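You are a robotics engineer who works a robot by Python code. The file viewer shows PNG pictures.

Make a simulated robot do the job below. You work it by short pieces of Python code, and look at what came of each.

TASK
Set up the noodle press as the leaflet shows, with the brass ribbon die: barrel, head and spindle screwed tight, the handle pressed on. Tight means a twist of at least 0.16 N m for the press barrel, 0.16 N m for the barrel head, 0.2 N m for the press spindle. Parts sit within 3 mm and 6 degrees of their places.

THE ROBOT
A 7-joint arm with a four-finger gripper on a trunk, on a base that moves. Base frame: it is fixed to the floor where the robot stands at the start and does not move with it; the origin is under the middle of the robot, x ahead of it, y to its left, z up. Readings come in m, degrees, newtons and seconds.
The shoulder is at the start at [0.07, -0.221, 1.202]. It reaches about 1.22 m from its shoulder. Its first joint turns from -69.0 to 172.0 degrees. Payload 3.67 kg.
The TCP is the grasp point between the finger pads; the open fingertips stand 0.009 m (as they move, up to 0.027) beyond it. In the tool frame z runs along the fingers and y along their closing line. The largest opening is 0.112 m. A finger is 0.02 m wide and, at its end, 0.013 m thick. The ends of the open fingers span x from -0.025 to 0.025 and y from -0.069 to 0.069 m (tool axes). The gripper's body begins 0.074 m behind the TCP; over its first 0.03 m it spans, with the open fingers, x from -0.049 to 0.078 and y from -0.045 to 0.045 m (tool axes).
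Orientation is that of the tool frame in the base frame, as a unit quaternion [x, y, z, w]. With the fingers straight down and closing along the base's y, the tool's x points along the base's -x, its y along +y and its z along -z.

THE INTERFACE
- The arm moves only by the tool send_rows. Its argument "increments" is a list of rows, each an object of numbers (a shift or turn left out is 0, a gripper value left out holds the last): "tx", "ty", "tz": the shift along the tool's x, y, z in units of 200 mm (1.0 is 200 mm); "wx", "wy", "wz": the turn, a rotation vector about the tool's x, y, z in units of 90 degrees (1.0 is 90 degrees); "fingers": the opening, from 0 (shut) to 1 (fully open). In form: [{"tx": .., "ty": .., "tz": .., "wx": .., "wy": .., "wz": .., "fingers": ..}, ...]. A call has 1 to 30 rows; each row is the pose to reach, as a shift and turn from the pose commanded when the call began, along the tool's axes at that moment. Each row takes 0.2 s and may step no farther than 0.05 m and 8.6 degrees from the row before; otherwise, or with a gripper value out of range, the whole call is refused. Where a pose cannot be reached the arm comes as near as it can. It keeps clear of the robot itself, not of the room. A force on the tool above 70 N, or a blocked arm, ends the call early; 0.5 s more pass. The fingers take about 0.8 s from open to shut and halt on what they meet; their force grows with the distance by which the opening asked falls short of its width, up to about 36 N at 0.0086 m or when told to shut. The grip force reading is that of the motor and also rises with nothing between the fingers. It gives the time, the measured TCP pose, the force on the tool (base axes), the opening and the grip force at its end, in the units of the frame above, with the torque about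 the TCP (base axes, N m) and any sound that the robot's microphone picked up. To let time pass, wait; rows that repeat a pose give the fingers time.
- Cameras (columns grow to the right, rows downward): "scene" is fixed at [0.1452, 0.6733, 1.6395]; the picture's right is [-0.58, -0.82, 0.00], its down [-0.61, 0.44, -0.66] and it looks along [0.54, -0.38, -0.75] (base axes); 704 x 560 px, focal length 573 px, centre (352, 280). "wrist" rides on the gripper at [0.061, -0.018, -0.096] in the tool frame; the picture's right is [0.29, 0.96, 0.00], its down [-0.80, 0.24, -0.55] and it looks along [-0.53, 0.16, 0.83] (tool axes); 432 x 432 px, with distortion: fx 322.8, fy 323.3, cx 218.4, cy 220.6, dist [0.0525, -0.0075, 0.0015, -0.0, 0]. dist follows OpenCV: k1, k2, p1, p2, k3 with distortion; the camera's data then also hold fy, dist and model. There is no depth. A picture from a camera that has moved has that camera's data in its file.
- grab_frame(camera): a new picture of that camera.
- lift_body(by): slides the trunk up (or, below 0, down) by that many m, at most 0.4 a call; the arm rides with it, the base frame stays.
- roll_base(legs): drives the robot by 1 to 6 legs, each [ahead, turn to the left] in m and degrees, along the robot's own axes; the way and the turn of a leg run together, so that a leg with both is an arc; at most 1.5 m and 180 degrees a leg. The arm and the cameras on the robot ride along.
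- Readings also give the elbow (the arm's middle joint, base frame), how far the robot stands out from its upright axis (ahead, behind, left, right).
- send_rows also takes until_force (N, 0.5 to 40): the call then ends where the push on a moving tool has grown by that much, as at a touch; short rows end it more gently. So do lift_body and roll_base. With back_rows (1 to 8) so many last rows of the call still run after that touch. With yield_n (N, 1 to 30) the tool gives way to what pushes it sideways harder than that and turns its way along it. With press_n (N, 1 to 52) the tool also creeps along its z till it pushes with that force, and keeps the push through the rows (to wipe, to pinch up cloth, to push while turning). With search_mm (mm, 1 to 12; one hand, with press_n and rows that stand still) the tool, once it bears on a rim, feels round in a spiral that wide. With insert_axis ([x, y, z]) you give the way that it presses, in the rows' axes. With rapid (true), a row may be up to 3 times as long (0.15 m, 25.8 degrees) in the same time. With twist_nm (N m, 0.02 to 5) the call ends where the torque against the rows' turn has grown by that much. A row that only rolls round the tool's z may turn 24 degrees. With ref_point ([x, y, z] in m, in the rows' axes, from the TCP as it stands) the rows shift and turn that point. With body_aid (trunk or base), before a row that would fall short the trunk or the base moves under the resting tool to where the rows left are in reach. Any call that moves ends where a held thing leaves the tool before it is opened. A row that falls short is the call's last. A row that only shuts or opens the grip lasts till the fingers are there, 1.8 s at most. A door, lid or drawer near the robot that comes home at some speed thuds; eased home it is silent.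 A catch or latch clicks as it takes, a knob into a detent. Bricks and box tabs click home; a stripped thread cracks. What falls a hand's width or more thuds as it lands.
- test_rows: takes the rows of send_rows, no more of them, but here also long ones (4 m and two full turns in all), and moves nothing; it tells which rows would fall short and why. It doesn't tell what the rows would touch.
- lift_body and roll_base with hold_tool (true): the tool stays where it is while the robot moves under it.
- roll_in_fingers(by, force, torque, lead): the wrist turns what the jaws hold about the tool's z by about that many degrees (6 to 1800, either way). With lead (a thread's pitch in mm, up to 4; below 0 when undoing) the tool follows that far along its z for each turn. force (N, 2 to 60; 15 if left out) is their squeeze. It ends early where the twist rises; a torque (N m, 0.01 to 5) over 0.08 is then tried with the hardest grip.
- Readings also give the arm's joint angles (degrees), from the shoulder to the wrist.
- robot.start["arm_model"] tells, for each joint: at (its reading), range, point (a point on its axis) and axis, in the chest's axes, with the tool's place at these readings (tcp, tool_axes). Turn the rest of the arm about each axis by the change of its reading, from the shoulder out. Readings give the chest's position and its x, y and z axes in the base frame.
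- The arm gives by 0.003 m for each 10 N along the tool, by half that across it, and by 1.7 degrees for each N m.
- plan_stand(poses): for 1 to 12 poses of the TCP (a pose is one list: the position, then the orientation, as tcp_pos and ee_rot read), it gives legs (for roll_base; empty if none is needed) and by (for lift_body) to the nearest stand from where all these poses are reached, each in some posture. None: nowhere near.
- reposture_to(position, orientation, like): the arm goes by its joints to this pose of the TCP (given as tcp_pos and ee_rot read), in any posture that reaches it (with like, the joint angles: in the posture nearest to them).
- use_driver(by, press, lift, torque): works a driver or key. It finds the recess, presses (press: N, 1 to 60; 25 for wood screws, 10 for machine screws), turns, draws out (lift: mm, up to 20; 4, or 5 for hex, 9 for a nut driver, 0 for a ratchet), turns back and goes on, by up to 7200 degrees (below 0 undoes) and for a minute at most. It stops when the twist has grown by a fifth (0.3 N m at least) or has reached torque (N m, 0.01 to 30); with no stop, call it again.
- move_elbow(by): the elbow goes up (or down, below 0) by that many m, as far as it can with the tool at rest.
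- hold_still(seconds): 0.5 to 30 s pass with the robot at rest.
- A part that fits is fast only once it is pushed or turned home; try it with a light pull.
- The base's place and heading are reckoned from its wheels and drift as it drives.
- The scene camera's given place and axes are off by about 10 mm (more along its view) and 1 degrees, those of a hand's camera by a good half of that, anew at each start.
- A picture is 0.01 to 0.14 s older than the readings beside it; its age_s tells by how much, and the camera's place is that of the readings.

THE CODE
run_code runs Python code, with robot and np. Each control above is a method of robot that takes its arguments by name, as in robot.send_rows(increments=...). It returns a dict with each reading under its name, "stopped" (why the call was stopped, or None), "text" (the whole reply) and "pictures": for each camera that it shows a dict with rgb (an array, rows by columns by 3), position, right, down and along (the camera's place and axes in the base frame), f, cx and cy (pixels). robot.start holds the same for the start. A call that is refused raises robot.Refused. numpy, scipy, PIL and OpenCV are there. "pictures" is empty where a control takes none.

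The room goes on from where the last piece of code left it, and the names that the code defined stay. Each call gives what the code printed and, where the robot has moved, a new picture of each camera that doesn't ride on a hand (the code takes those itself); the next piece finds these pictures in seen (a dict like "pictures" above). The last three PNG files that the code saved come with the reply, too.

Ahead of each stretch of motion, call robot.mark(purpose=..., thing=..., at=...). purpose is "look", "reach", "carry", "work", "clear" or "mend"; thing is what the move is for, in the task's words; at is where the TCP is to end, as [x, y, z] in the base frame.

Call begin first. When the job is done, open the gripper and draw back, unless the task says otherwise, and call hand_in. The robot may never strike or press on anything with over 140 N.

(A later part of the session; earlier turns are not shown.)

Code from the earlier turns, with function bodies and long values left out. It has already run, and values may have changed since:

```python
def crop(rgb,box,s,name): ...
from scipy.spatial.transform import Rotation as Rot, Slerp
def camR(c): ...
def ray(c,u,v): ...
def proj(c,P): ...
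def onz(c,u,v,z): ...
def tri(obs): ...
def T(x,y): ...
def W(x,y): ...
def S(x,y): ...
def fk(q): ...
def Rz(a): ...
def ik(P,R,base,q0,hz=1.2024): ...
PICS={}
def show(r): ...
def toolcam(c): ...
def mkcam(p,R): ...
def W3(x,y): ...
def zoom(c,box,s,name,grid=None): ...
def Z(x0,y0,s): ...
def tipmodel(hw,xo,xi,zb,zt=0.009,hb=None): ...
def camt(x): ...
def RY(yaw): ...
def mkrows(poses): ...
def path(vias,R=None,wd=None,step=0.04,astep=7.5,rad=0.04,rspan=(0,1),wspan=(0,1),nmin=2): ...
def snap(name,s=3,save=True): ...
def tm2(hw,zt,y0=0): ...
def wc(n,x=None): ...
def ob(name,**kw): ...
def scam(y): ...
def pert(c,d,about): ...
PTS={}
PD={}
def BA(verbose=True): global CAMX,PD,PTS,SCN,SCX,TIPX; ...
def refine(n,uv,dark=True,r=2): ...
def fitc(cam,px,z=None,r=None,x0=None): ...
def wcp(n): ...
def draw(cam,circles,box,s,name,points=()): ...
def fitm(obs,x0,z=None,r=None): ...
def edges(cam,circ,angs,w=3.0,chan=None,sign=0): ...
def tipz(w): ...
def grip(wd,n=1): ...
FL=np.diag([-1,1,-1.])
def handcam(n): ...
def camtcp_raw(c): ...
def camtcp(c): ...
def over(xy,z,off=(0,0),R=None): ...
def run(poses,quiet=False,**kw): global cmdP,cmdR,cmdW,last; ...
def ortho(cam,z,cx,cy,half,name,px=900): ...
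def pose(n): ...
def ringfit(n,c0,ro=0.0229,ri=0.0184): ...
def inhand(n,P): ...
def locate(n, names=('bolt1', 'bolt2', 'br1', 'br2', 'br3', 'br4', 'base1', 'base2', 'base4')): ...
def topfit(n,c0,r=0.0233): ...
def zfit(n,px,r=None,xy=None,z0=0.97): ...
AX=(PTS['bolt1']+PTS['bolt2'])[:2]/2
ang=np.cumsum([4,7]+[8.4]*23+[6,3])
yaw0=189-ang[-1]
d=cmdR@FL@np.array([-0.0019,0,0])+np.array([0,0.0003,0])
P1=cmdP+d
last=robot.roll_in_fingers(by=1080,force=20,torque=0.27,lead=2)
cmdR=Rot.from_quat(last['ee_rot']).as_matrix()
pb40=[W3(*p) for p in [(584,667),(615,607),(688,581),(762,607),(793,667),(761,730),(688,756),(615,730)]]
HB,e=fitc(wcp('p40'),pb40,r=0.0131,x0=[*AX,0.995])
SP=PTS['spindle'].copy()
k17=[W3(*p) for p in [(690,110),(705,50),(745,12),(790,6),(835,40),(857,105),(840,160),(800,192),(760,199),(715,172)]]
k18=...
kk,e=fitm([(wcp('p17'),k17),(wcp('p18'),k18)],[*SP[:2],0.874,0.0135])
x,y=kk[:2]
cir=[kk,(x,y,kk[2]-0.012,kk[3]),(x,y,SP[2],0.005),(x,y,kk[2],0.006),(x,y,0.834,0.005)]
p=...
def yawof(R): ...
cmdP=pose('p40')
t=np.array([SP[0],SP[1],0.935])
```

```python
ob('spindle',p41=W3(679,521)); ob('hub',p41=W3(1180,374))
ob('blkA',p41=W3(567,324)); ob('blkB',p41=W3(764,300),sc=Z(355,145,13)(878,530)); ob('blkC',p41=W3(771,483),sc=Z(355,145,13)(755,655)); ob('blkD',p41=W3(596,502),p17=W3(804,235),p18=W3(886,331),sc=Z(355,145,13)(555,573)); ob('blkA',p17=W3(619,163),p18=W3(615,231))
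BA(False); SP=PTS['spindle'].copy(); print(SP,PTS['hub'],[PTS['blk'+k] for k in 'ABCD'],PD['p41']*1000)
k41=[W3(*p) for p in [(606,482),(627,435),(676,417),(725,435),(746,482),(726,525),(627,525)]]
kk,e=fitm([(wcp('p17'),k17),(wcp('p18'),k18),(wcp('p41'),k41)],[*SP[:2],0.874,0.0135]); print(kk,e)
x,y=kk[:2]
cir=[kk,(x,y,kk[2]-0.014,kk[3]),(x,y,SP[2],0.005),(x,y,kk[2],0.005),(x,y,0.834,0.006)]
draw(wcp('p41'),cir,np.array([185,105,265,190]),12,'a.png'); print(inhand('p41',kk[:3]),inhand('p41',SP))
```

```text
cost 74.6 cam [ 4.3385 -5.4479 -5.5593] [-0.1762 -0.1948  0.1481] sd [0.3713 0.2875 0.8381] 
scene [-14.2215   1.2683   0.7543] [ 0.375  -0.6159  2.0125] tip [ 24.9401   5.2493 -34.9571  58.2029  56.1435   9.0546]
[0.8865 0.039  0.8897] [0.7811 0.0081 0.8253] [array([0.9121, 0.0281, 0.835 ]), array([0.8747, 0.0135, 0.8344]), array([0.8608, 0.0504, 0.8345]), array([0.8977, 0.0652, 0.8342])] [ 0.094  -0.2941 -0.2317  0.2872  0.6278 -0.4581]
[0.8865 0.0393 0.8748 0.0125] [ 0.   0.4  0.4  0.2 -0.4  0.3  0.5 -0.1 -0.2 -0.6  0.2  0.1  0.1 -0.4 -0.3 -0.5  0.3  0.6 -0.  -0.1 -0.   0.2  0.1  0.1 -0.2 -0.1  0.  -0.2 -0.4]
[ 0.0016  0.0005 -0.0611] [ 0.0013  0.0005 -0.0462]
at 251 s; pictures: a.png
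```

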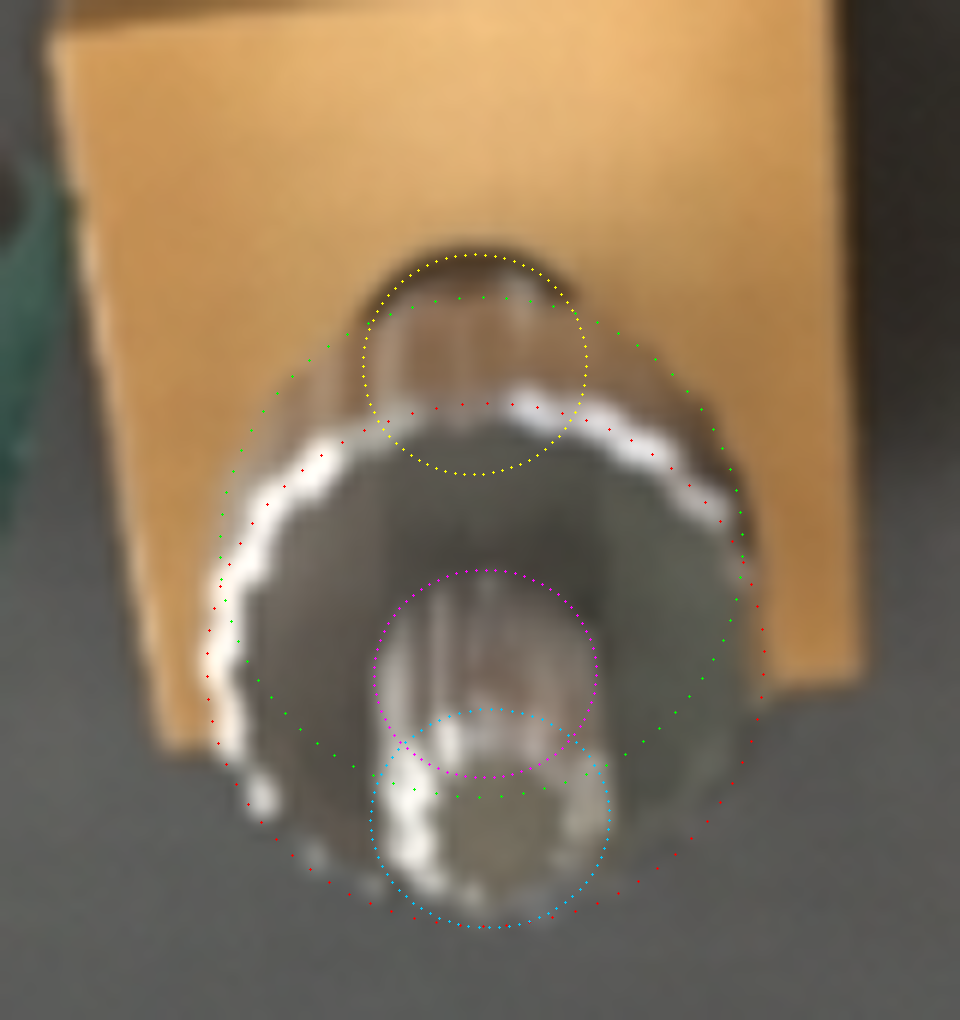

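```python
d=cmdR@FL@np.array([0.0013,0.0004,0]); t=cmdP+d+[0,0,-0.053]
p=path([t],step=0.025)
run(p+[(p[-1][0],p[-1][1],0.014)])
c=snap('p42')
```

```text
{'t': 252.3, 'stopped': None, 'tcp_pos': [0.888, 0.0378, 0.8835], 'ee_rot': [-0.695, 0.719, 0.0, 0.0], 'contact_force': [-0.5, 0.7, 3.1], 'torque': [-0.01, 0.04, 0.02], 'grip_width': 0.024, 'grip_force': 32.1, 'joint angles': [155.3, 63.5, -9.9, 101.8, -68.7, -51.6, -28.6]}
["joints allow a turn about the tool's z of: [300.0, -150.0]"]
cmd [0.8866 0.0406 0.882 ]
p42 camtcp [0.8879 0.0392 0.8831] read [0.888  0.0378 0.8835] cmd [0.8866 0.0406 0.882 ]
at 252 s; pictures: scene, p42.png
```

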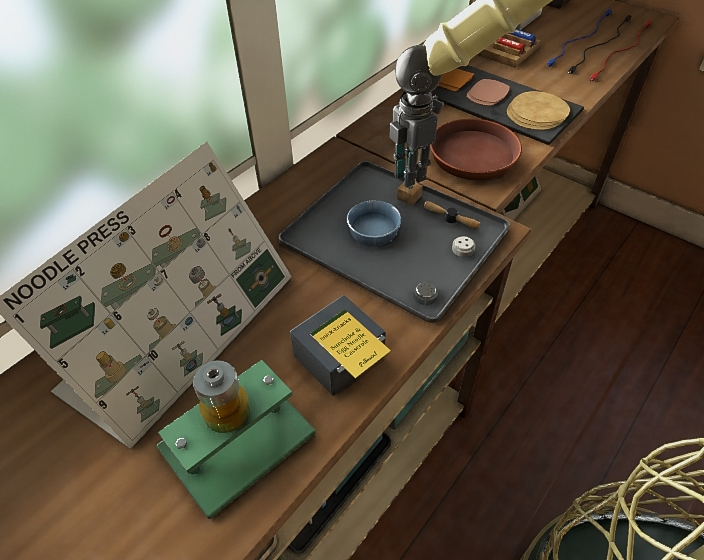

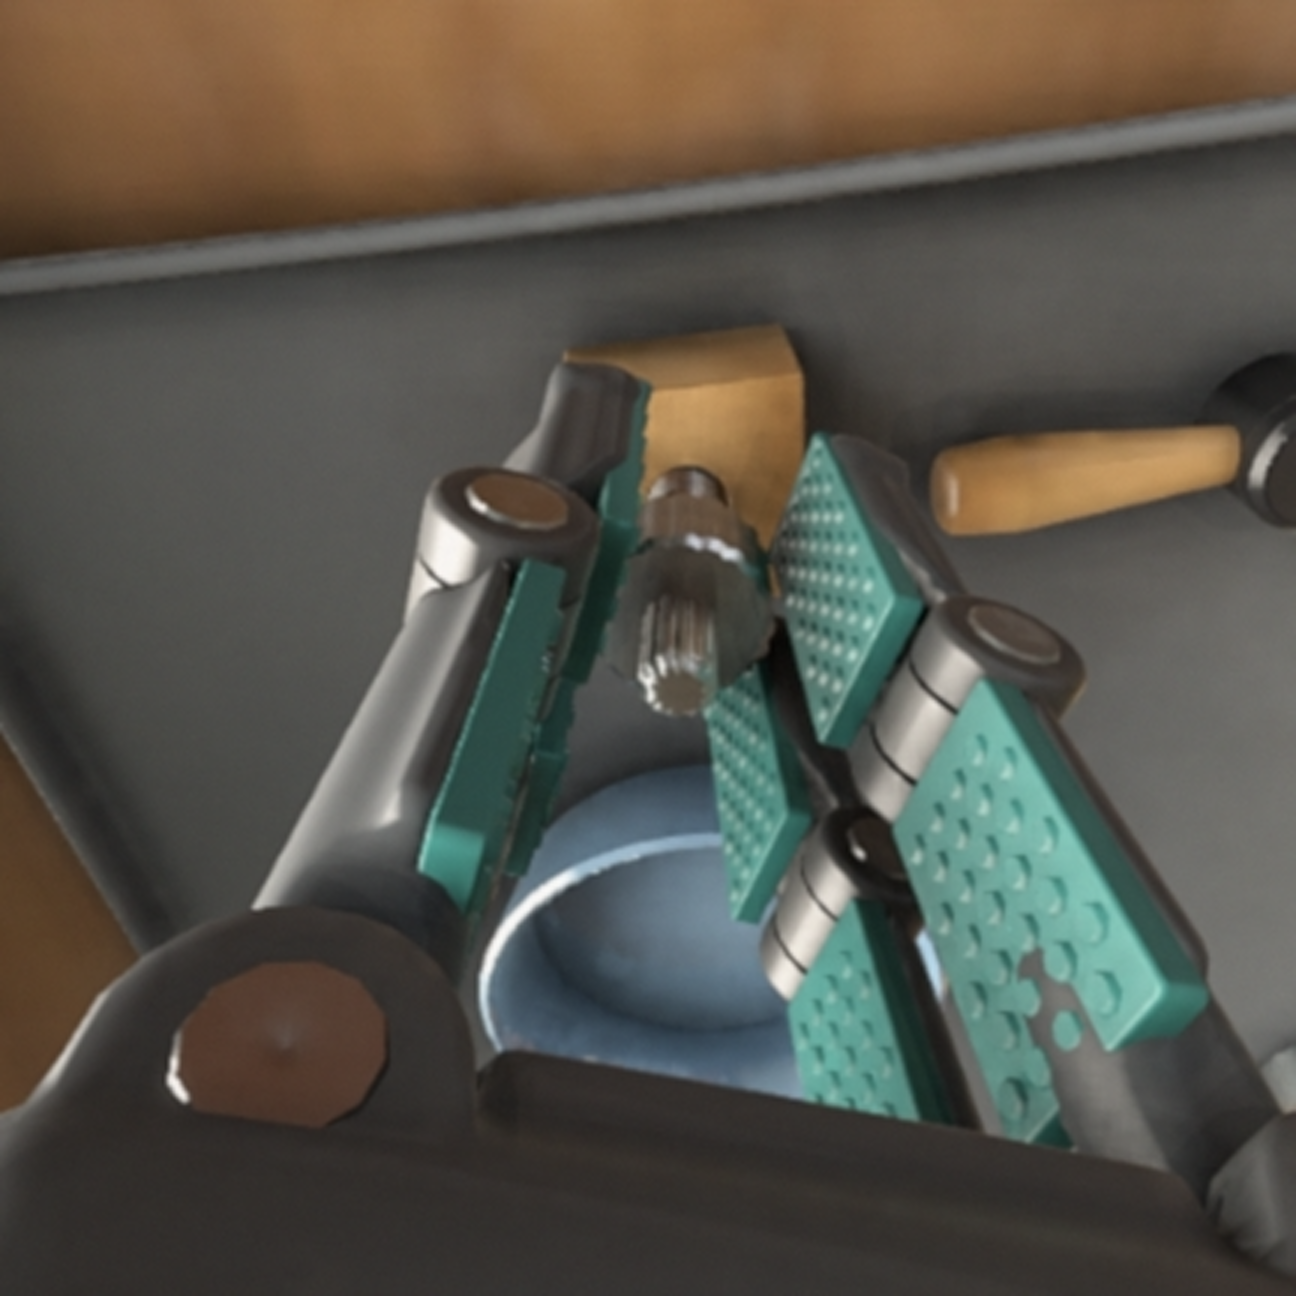

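```python
robot.mark(purpose='carry',thing='press spindle',at=[*AX,1.06])
p0_=cmdP.copy()
run([(p0_+[0,0,dz],cmdR,None) for dz in (0.004,0.011,0.020,0.030,0.042,0.056,0.070)])
c=snap('p43')
s=robot.grab_frame(camera='scene')['pictures']['scene']; crop(s['rgb'],(380,120,450,210),12,'a.png')
```

```text
{'t': 254.2, 'stopped': None, 'tcp_pos': [0.8865, 0.0399, 0.9532], 'ee_rot': [-0.695, 0.719, 0.0, 0.0], 'contact_force': [-0.2, 0.0, -0.3], 'torque': [-0.02, 0.0, 0.05], 'grip_width': 0.024, 'grip_force': 31.5, 'joint angles': [163.2, 60.1, -13.4, 102.9, -64.2, -55.4, -30.9]}
["joints allow a turn about the tool's z of: [300.0, -140.0]"]
cmd [0.8866 0.0406 0.952 ]
p43 camtcp [0.887  0.04   0.9526] read [0.8865 0.0399 0.9532] cmd [0.8866 0.0406 0.952 ]
at 254 s; pictures: scene, p43.png, a.png
```

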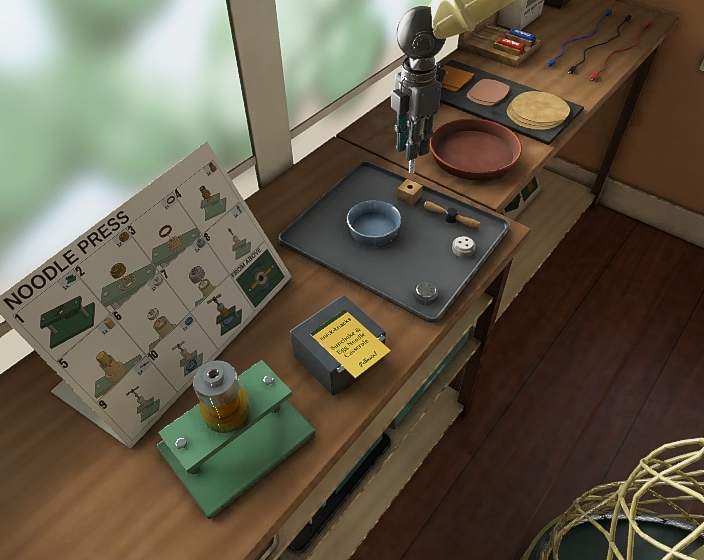

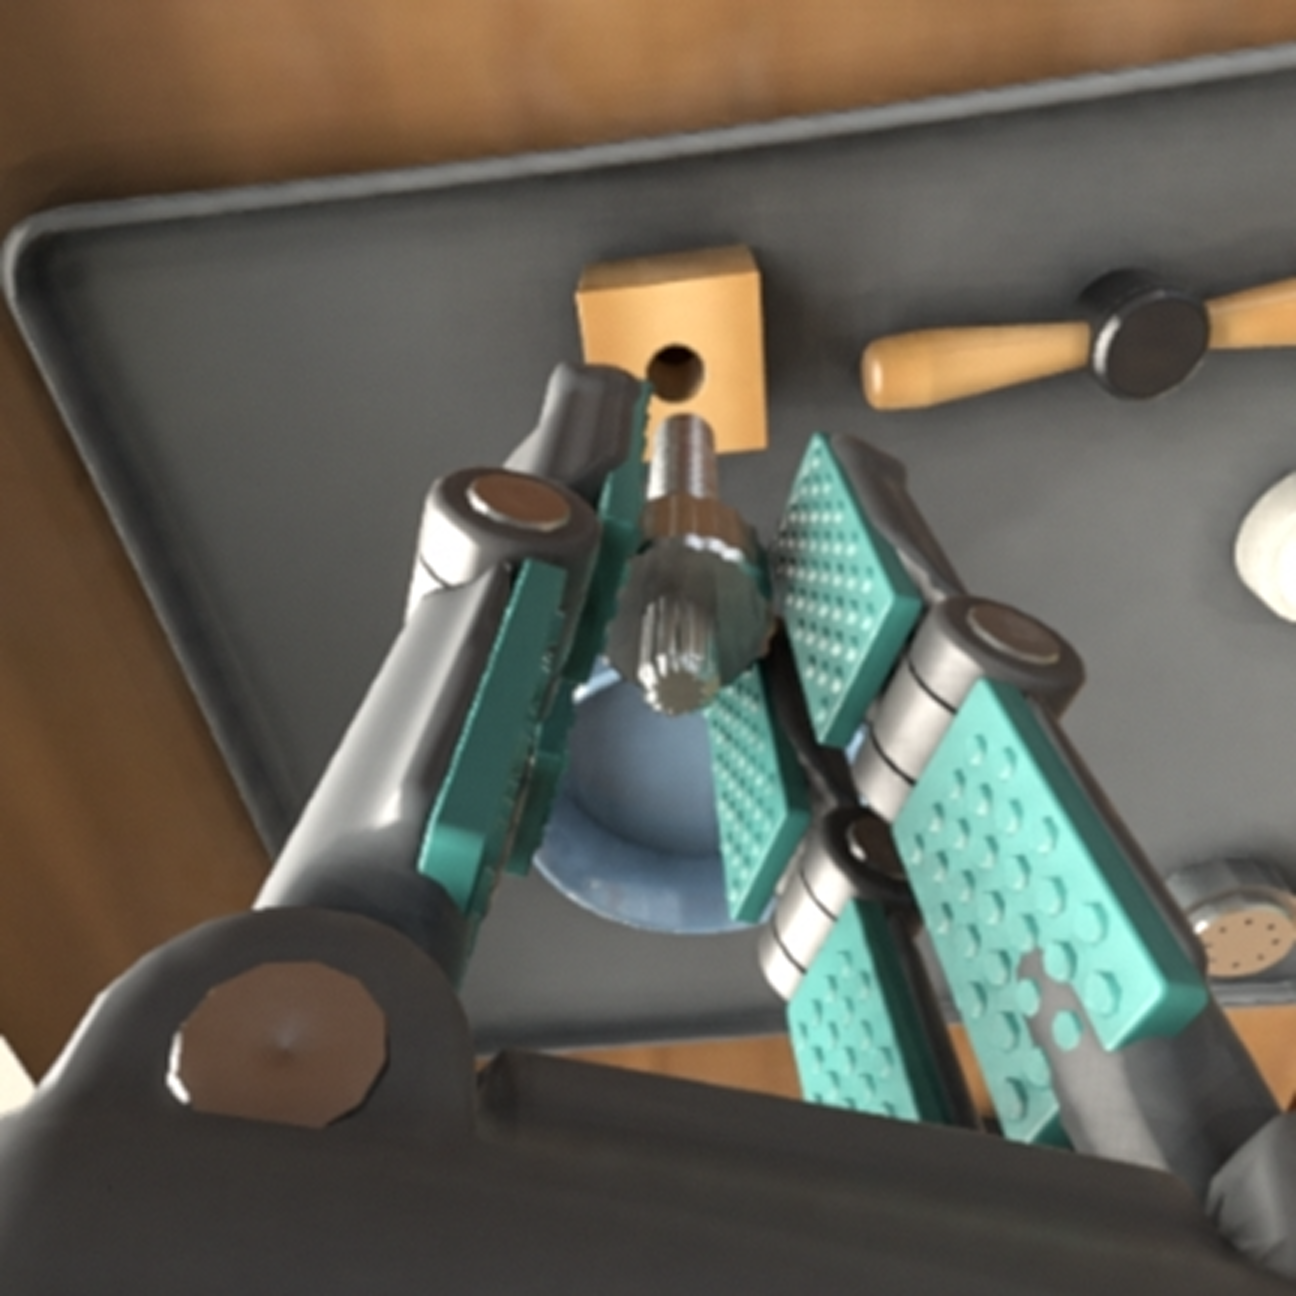

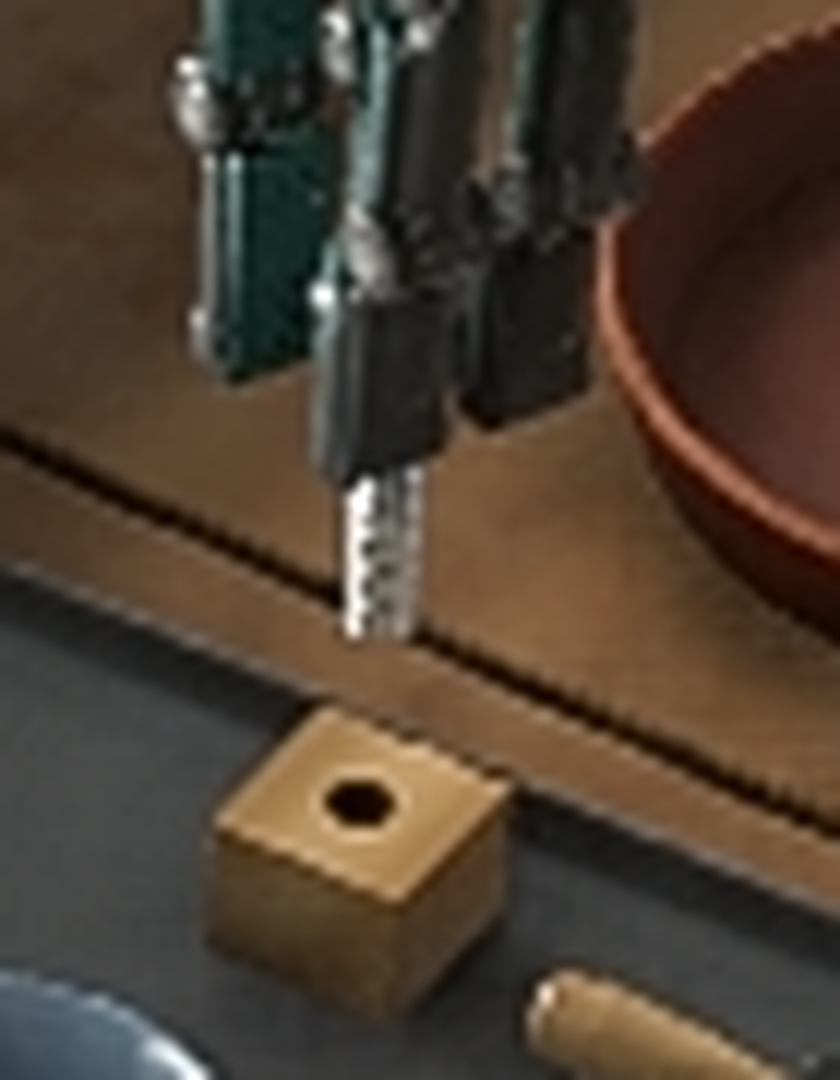

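```python
hc=handcam('p43')
tipW,e=tri([(SCN,*Z(380,120,12)(381,625)),(wcp('p43'),*W3(684,440))]); print(tipW,e,inhand('p43',tipW))
ptip=[W3(*p) for p in [(655,442),(663,421),(684,413),(705,421),(713,442)]]
for z in (-0.07,-0.075,-0.08): print(fitc(hc,ptip,z=z,x0=[0,0])[0])
print('top',onz(hc,*W3(677,690),0.0065), fitc(hc,[W3(*p) for p in [(640,555),(690,537),(745,556),(772,610),(748,668),(606,640)]],z=-0.0085,x0=[0,0])[0])
ob('hub',p43=W3(1152,341))
t=np.array([*AX,1.085])
run(path([cmdP+[-0.03,0.05,0.13],t+[0,0,0.035],t],RY(189),rad=0.07,rspan=(0.05,0.92)))
c=snap('p44')
```

```text
[0.8851 0.0386 0.8761] [0.0003 0.0003] [-0.0014  0.0018 -0.0765]
[-0.0032  0.0007 -0.07    0.0054]
[-0.0014  0.0014 -0.075   0.0055]
[ 0.0004  0.0021 -0.08    0.0057]
top [-0.0005 -0.0013  0.0065] [-0.0021  0.     -0.0085  0.0115]
{'t': 258.8, 'stopped': None, 'tcp_pos': [0.5731, 0.6098, 1.0844], 'ee_rot': [0.997, 0.078, 0.0, 0.003], 'contact_force': [-0.1, 0.5, -1.4], 'torque': [-0.01, -0.02, 0.03], 'grip_width': 0.024, 'grip_force': 31.5, 'joint angles': [126.0, 18.3, 44.6, 85.1, -49.8, -66.8, -93.4]}
["joints allow a turn about the tool's z of: [230.0, -90.0]"]
cmd [0.5743 0.6104 1.085 ]
p44 camtcp [0.5731 0.61   1.0851] read [0.5731 0.6098 1.0844] cmd [0.5743 0.6104 1.085 ]
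at 259 s; pictures: scene, p44.png
```

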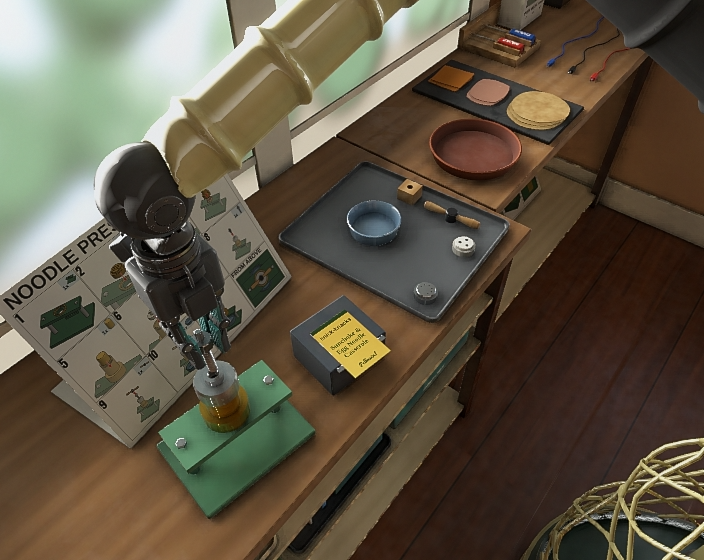

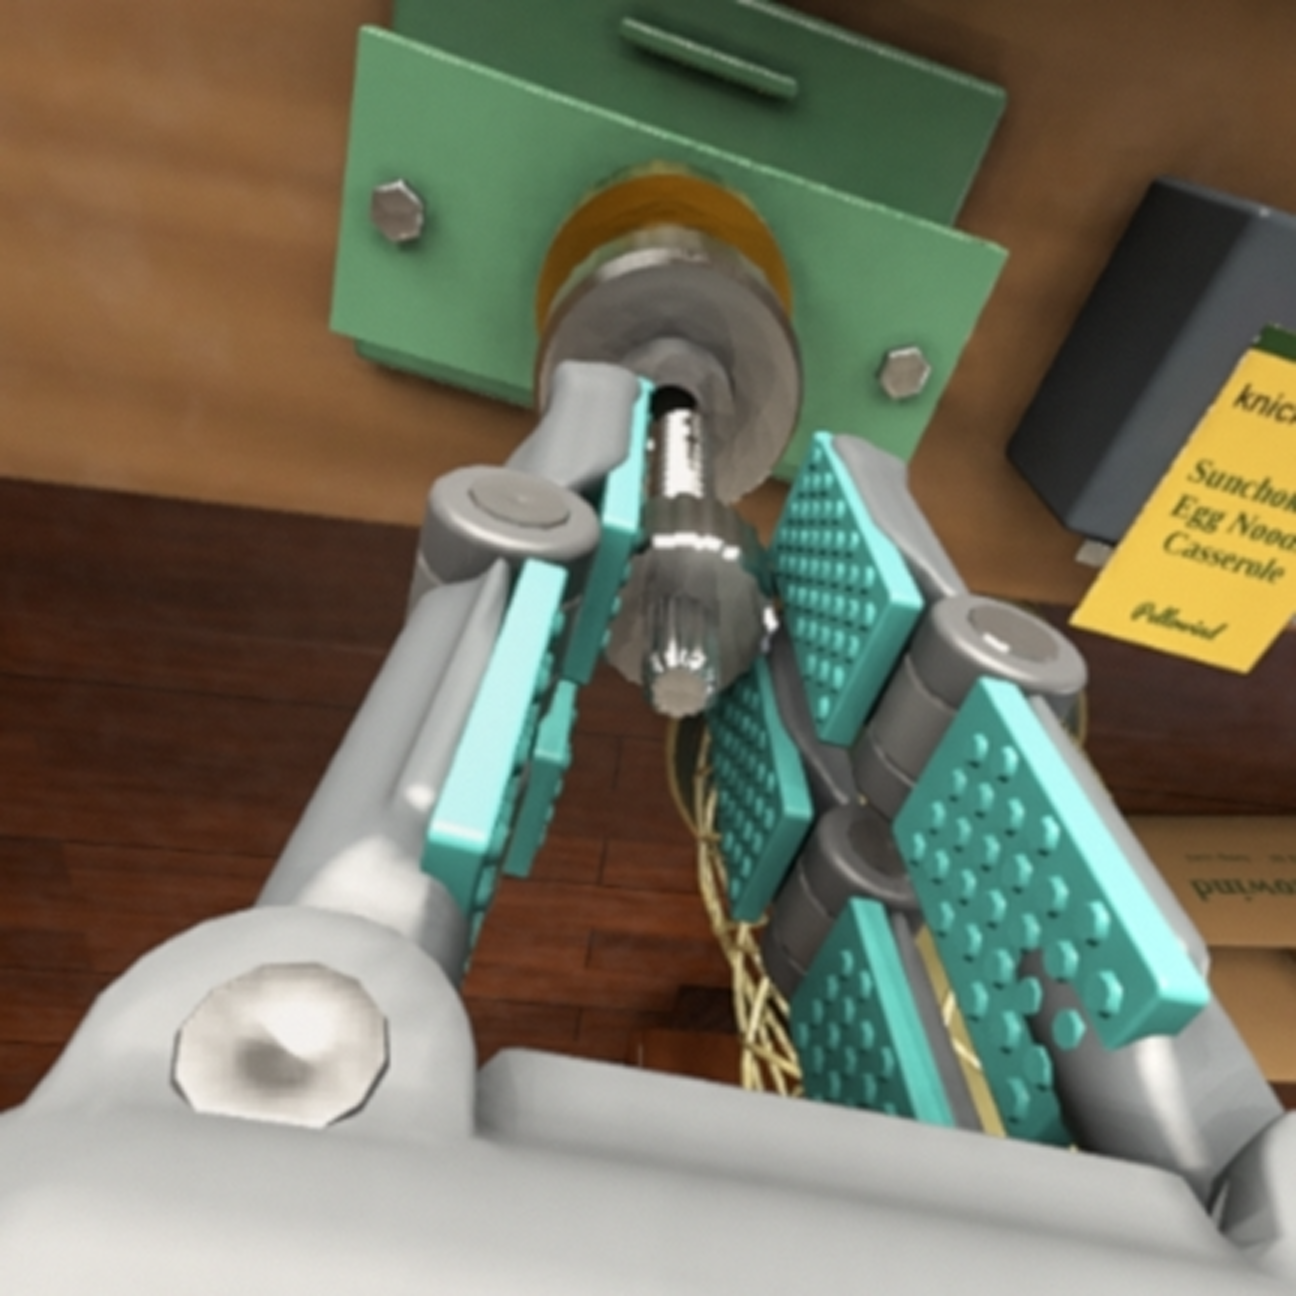

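```python
ob('bolt1',p44=W3(395,213)); ob('br4',p44=W3(362,30)); ob('br1',p44=W3(330,328)); ob('br3',p44=W3(1008,254)); ob('base4',p44=W3(1005,94)); ob('bolt2',p44=W3(904,374))
locate('p44'); hc=handcam('p44')
a=inhand('p44',[*AX,0.996]); print(a)
s=robot.grab_frame(camera='scene')['pictures']['scene']; SCN2=dict(SCN); SCN2['rgb']=s['rgb']
Rt=Rot.from_rotvec(PD['p44'][3:]).as_matrix()@camtcp(PICS['p44'])[1]
def toworld(n,h):
    Rt=Rot.from_rotvec(PD.get(n,np.zeros(6))[3:]).as_matrix()@camtcp(PICS[n])[1]; return pose(n)+Rt@FL@np.array(h)
tp=[-0.001,0.0016,-0.076]
draw(hc,[(*a,0.0075),(*a,0.013),(a[0],a[1],a[2]-0.01,0.0272),(*tp,0.0055),(-0.0005,-0.0013,0.0065,0.0045),(-0.0007,-0.0007,-0.0085,0.0125)],np.array([175,70,275,245]),7,'a.png')
draw(SCN2,[(*AX,0.996,0.0075),(*AX,0.996,0.013),(*toworld('p44',tp),0.0055),(*toworld('p44',[-0.001,-0.0003,-0.022]),0.0125)],np.array([180,325,245,400]),16,'b.png')
```

```text
p44 dev [ 1.  -0.1  0.4] [ 0.06 -0.09  0.38] res 0.8 pose [0.5741 0.6099 1.0855]
[-0.0004 -0.0011 -0.0895]
at 259 s; pictures: a.png, b.png
```

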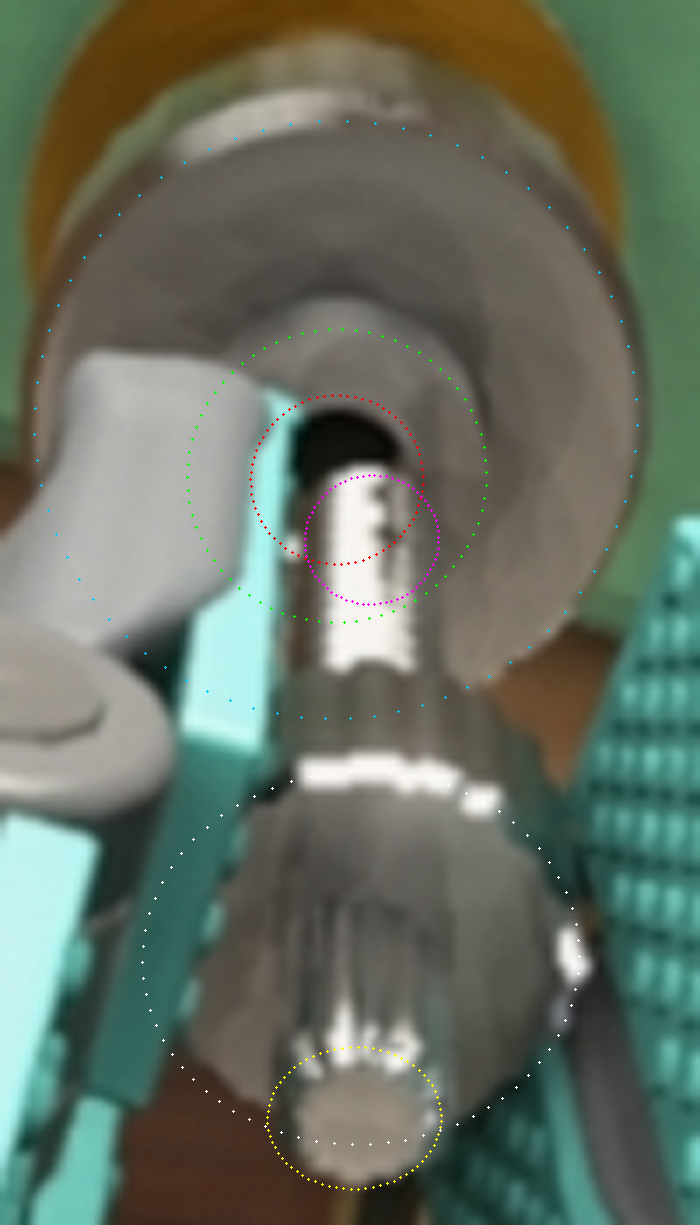

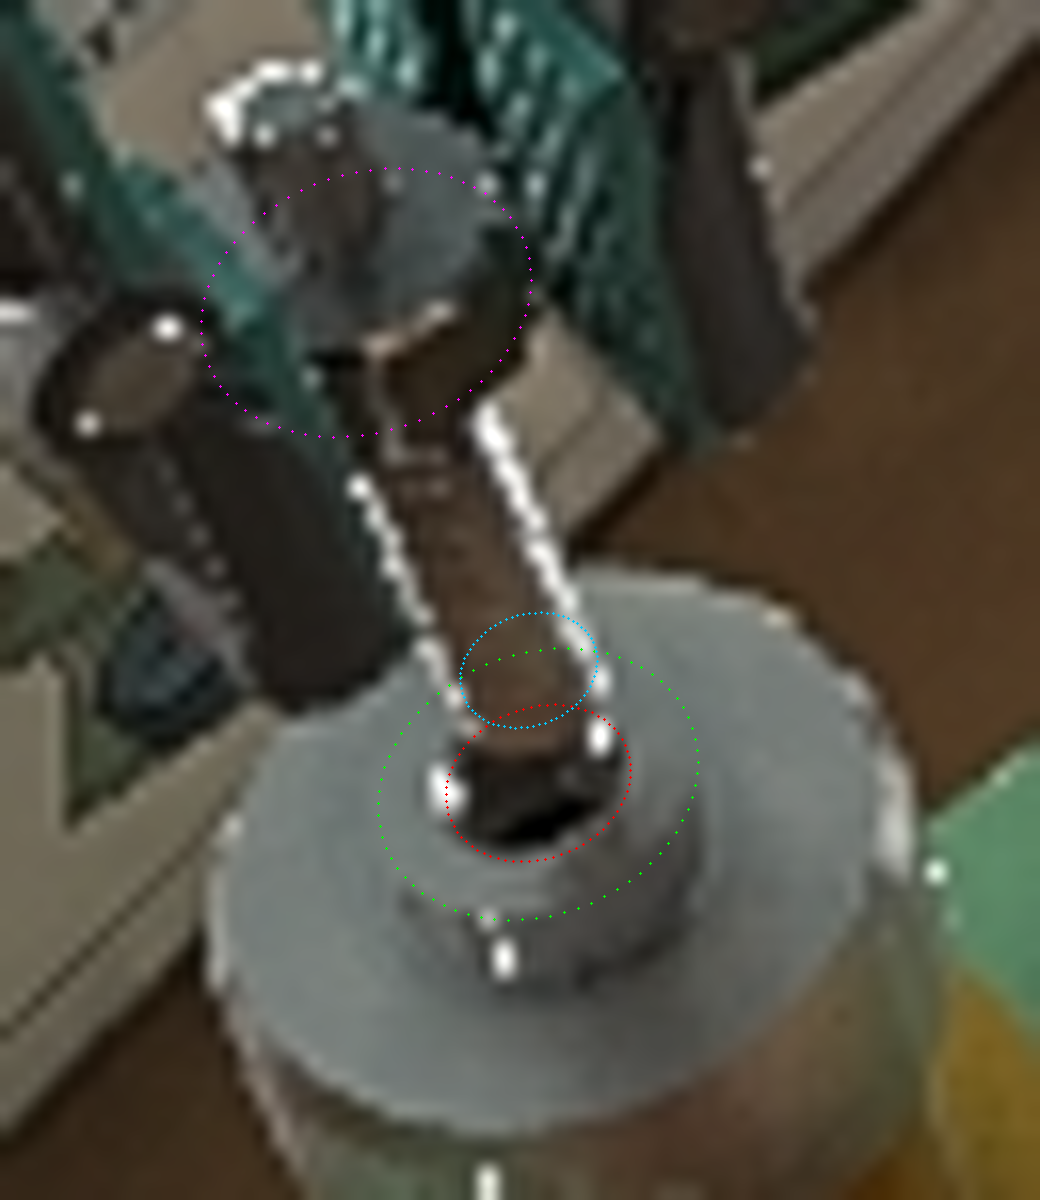

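```python
tp=np.array([-0.001,0.0017,-0.079]); cp=np.array([-0.0007,-0.0007,-0.0085])
u=(tp-cp)/np.linalg.norm(tp-cp); dn=inhand('p44',[*AX,0.896])-a; dn/=np.linalg.norm(dn); print(u,dn)
rv=np.cross(u,dn); print(np.degrees(rv))
Rh=cmdR@FL   # hand frame axes in the base
Rfix=Rot.from_rotvec(Rh@rv).as_matrix(); R1=Rfix@cmdR
hole=cmdP+Rh@a
def tipat(dz,R): return hole+[0,0,dz]-R@FL@tp
run(path([tipat(0.003,R1)],R1,step=0.004))
c=snap('p45',save=False); zoom(c,(175,70,275,245),7,'a.png')
s=robot.grab_frame(camera='scene')['pictures']['scene']; SCN2['rgb']=s['rgb']
draw(SCN2,[(*AX,0.996,0.0075),(*AX,0.999,0.0055),(*AX,1.0695,0.0125),(*AX,1.0845,0.0045)],np.array([180,325,245,400]),16,'b.png')
```

```text
[-0.0043  0.034  -0.9994] [-0.0012 -0.0071 -1.    ]
[-2.3561 -0.1764  0.004 ]
{'t': 259.6, 'stopped': None, 'tcp_pos': [0.5757, 0.61, 1.0781], 'ee_rot': [0.997, 0.078, -0.002, -0.018], 'contact_force': [-0.6, -0.3, -1.4], 'torque': [0.01, 0.03, 0.02], 'grip_width': 0.024, 'grip_force': 31.2, 'joint angles': [125.9, 19.5, 44.5, 86.5, -50.6, -63.8, -93.1]}
["joints allow a turn about the tool's z of: [240.0, -90.0]"]
cmd [0.5741 0.6098 1.0775]
p45 camtcp [0.5745 0.6106 1.078 ] read [0.5757 0.61   1.0781] cmd [0.5741 0.6098 1.0775]
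at 260 s; pictures: scene, a.png, b.png
```

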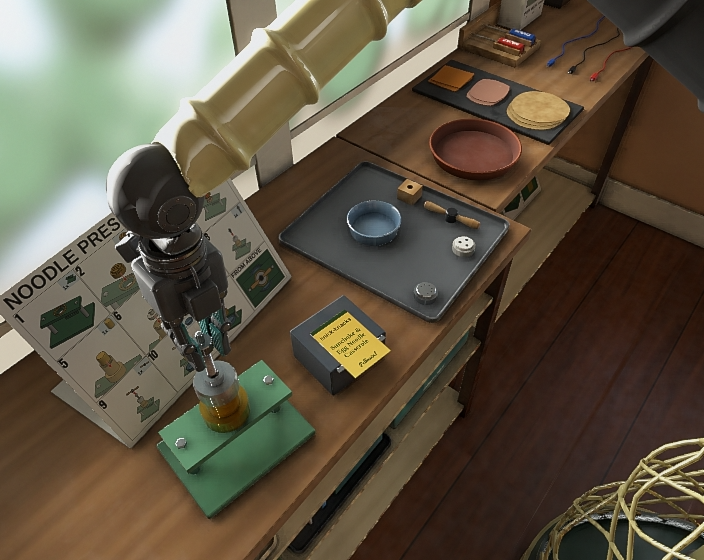

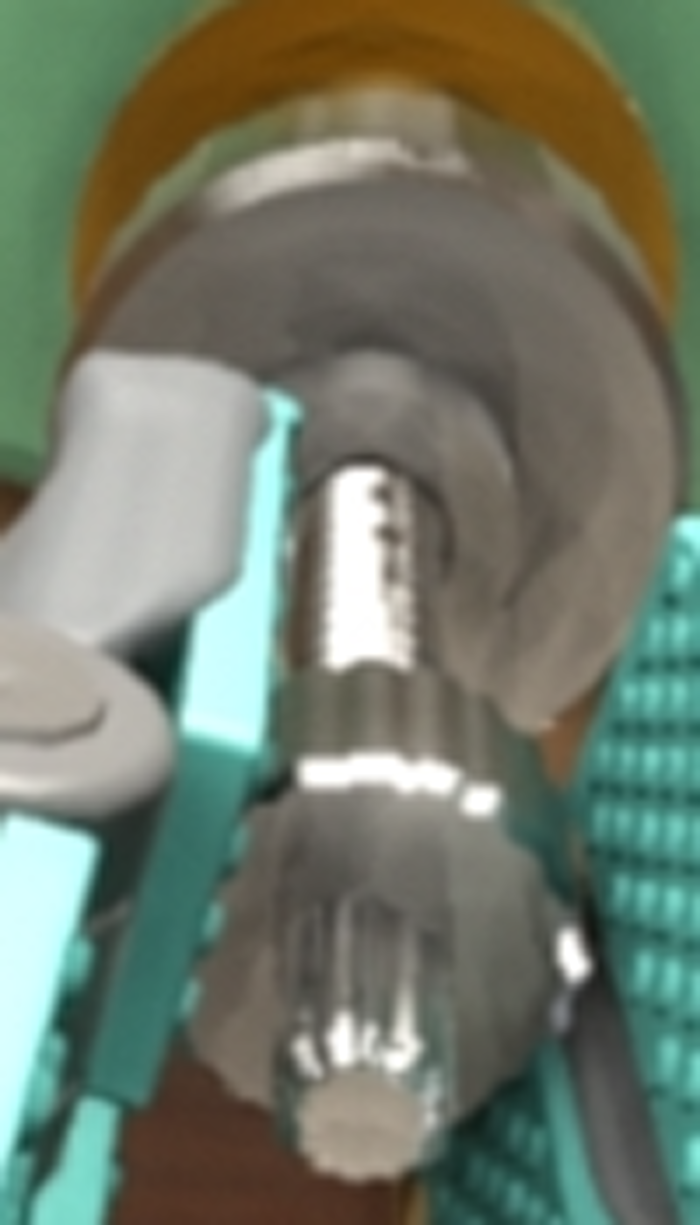

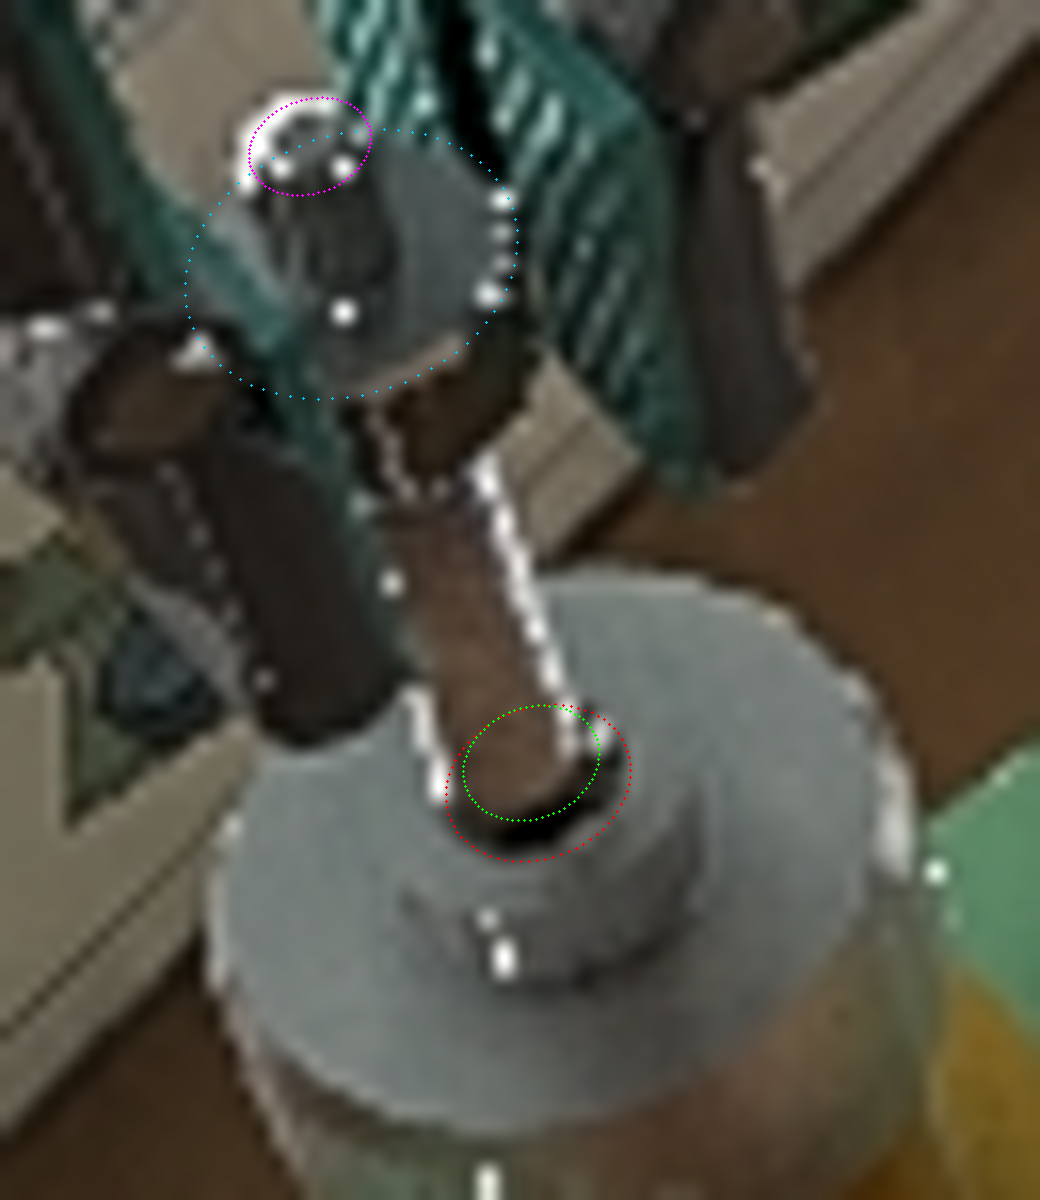

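```python
Rh=cmdR@FL
colW=cmdP+Rh@cp
R2=Rot.from_rotvec(Rh@np.array([0,-0.0018/0.0705,0])).as_matrix()@cmdR
print((R2@FL@(tp-cp)-cmdR@FL@(tp-cp))@Rh)
P2=colW-R2@FL@cp
r=run([(P2+[0,0,-dz],R2,None) for dz in np.arange(0.001,0.0221,0.0025)],until_force=6)
c=snap('p46')
s=robot.grab_frame(camera='scene')['pictures']['scene']; SCN2['rgb']=s['rgb']; z_=last['tcp_pos'][2]
draw(SCN2,[(*AX,0.996,0.0075),(*AX,0.996,0.0055),(*AX,z_-0.0085,0.0125),(*AX,z_+0.0065,0.0045)],np.array([180,325,245,400]),16,'b.png')
```

```text
[0.0018 0.     0.    ]
{'t': 260.7, 'stopped': "stopped in row 3: the force on the tool changed by as much as was asked; the commanded pose now lies on the row's line, as far along as the tool got", 'tcp_pos': [0.5742, 0.6105, 1.0768], 'ee_rot': [0.997, 0.078, -0.018, -0.018], 'contact_force': [-0.9, -0.2, -1.5], 'torque': [-0.05, 0.03, -0.05], 'grip_width': 0.024, 'grip_force': 32.2, 'joint angles': [125.1, 19.9, 45.1, 85.9, -49.4, -64.4, -94.0]}
["joints allow a turn about the tool's z of: [240.0, -80.0]", "stopped in row 3: the force on the tool changed by as much as was asked; the commanded pose now lies on the row's line, as far along as the tool got"]
cmd [0.5742 0.6099 1.0768]
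p46 camtcp [0.5742 0.6102 1.076 ] read [0.5742 0.6105 1.0768] cmd [0.5742 0.6099 1.0768]
at 261 s; pictures: scene, p46.png, b.png
```

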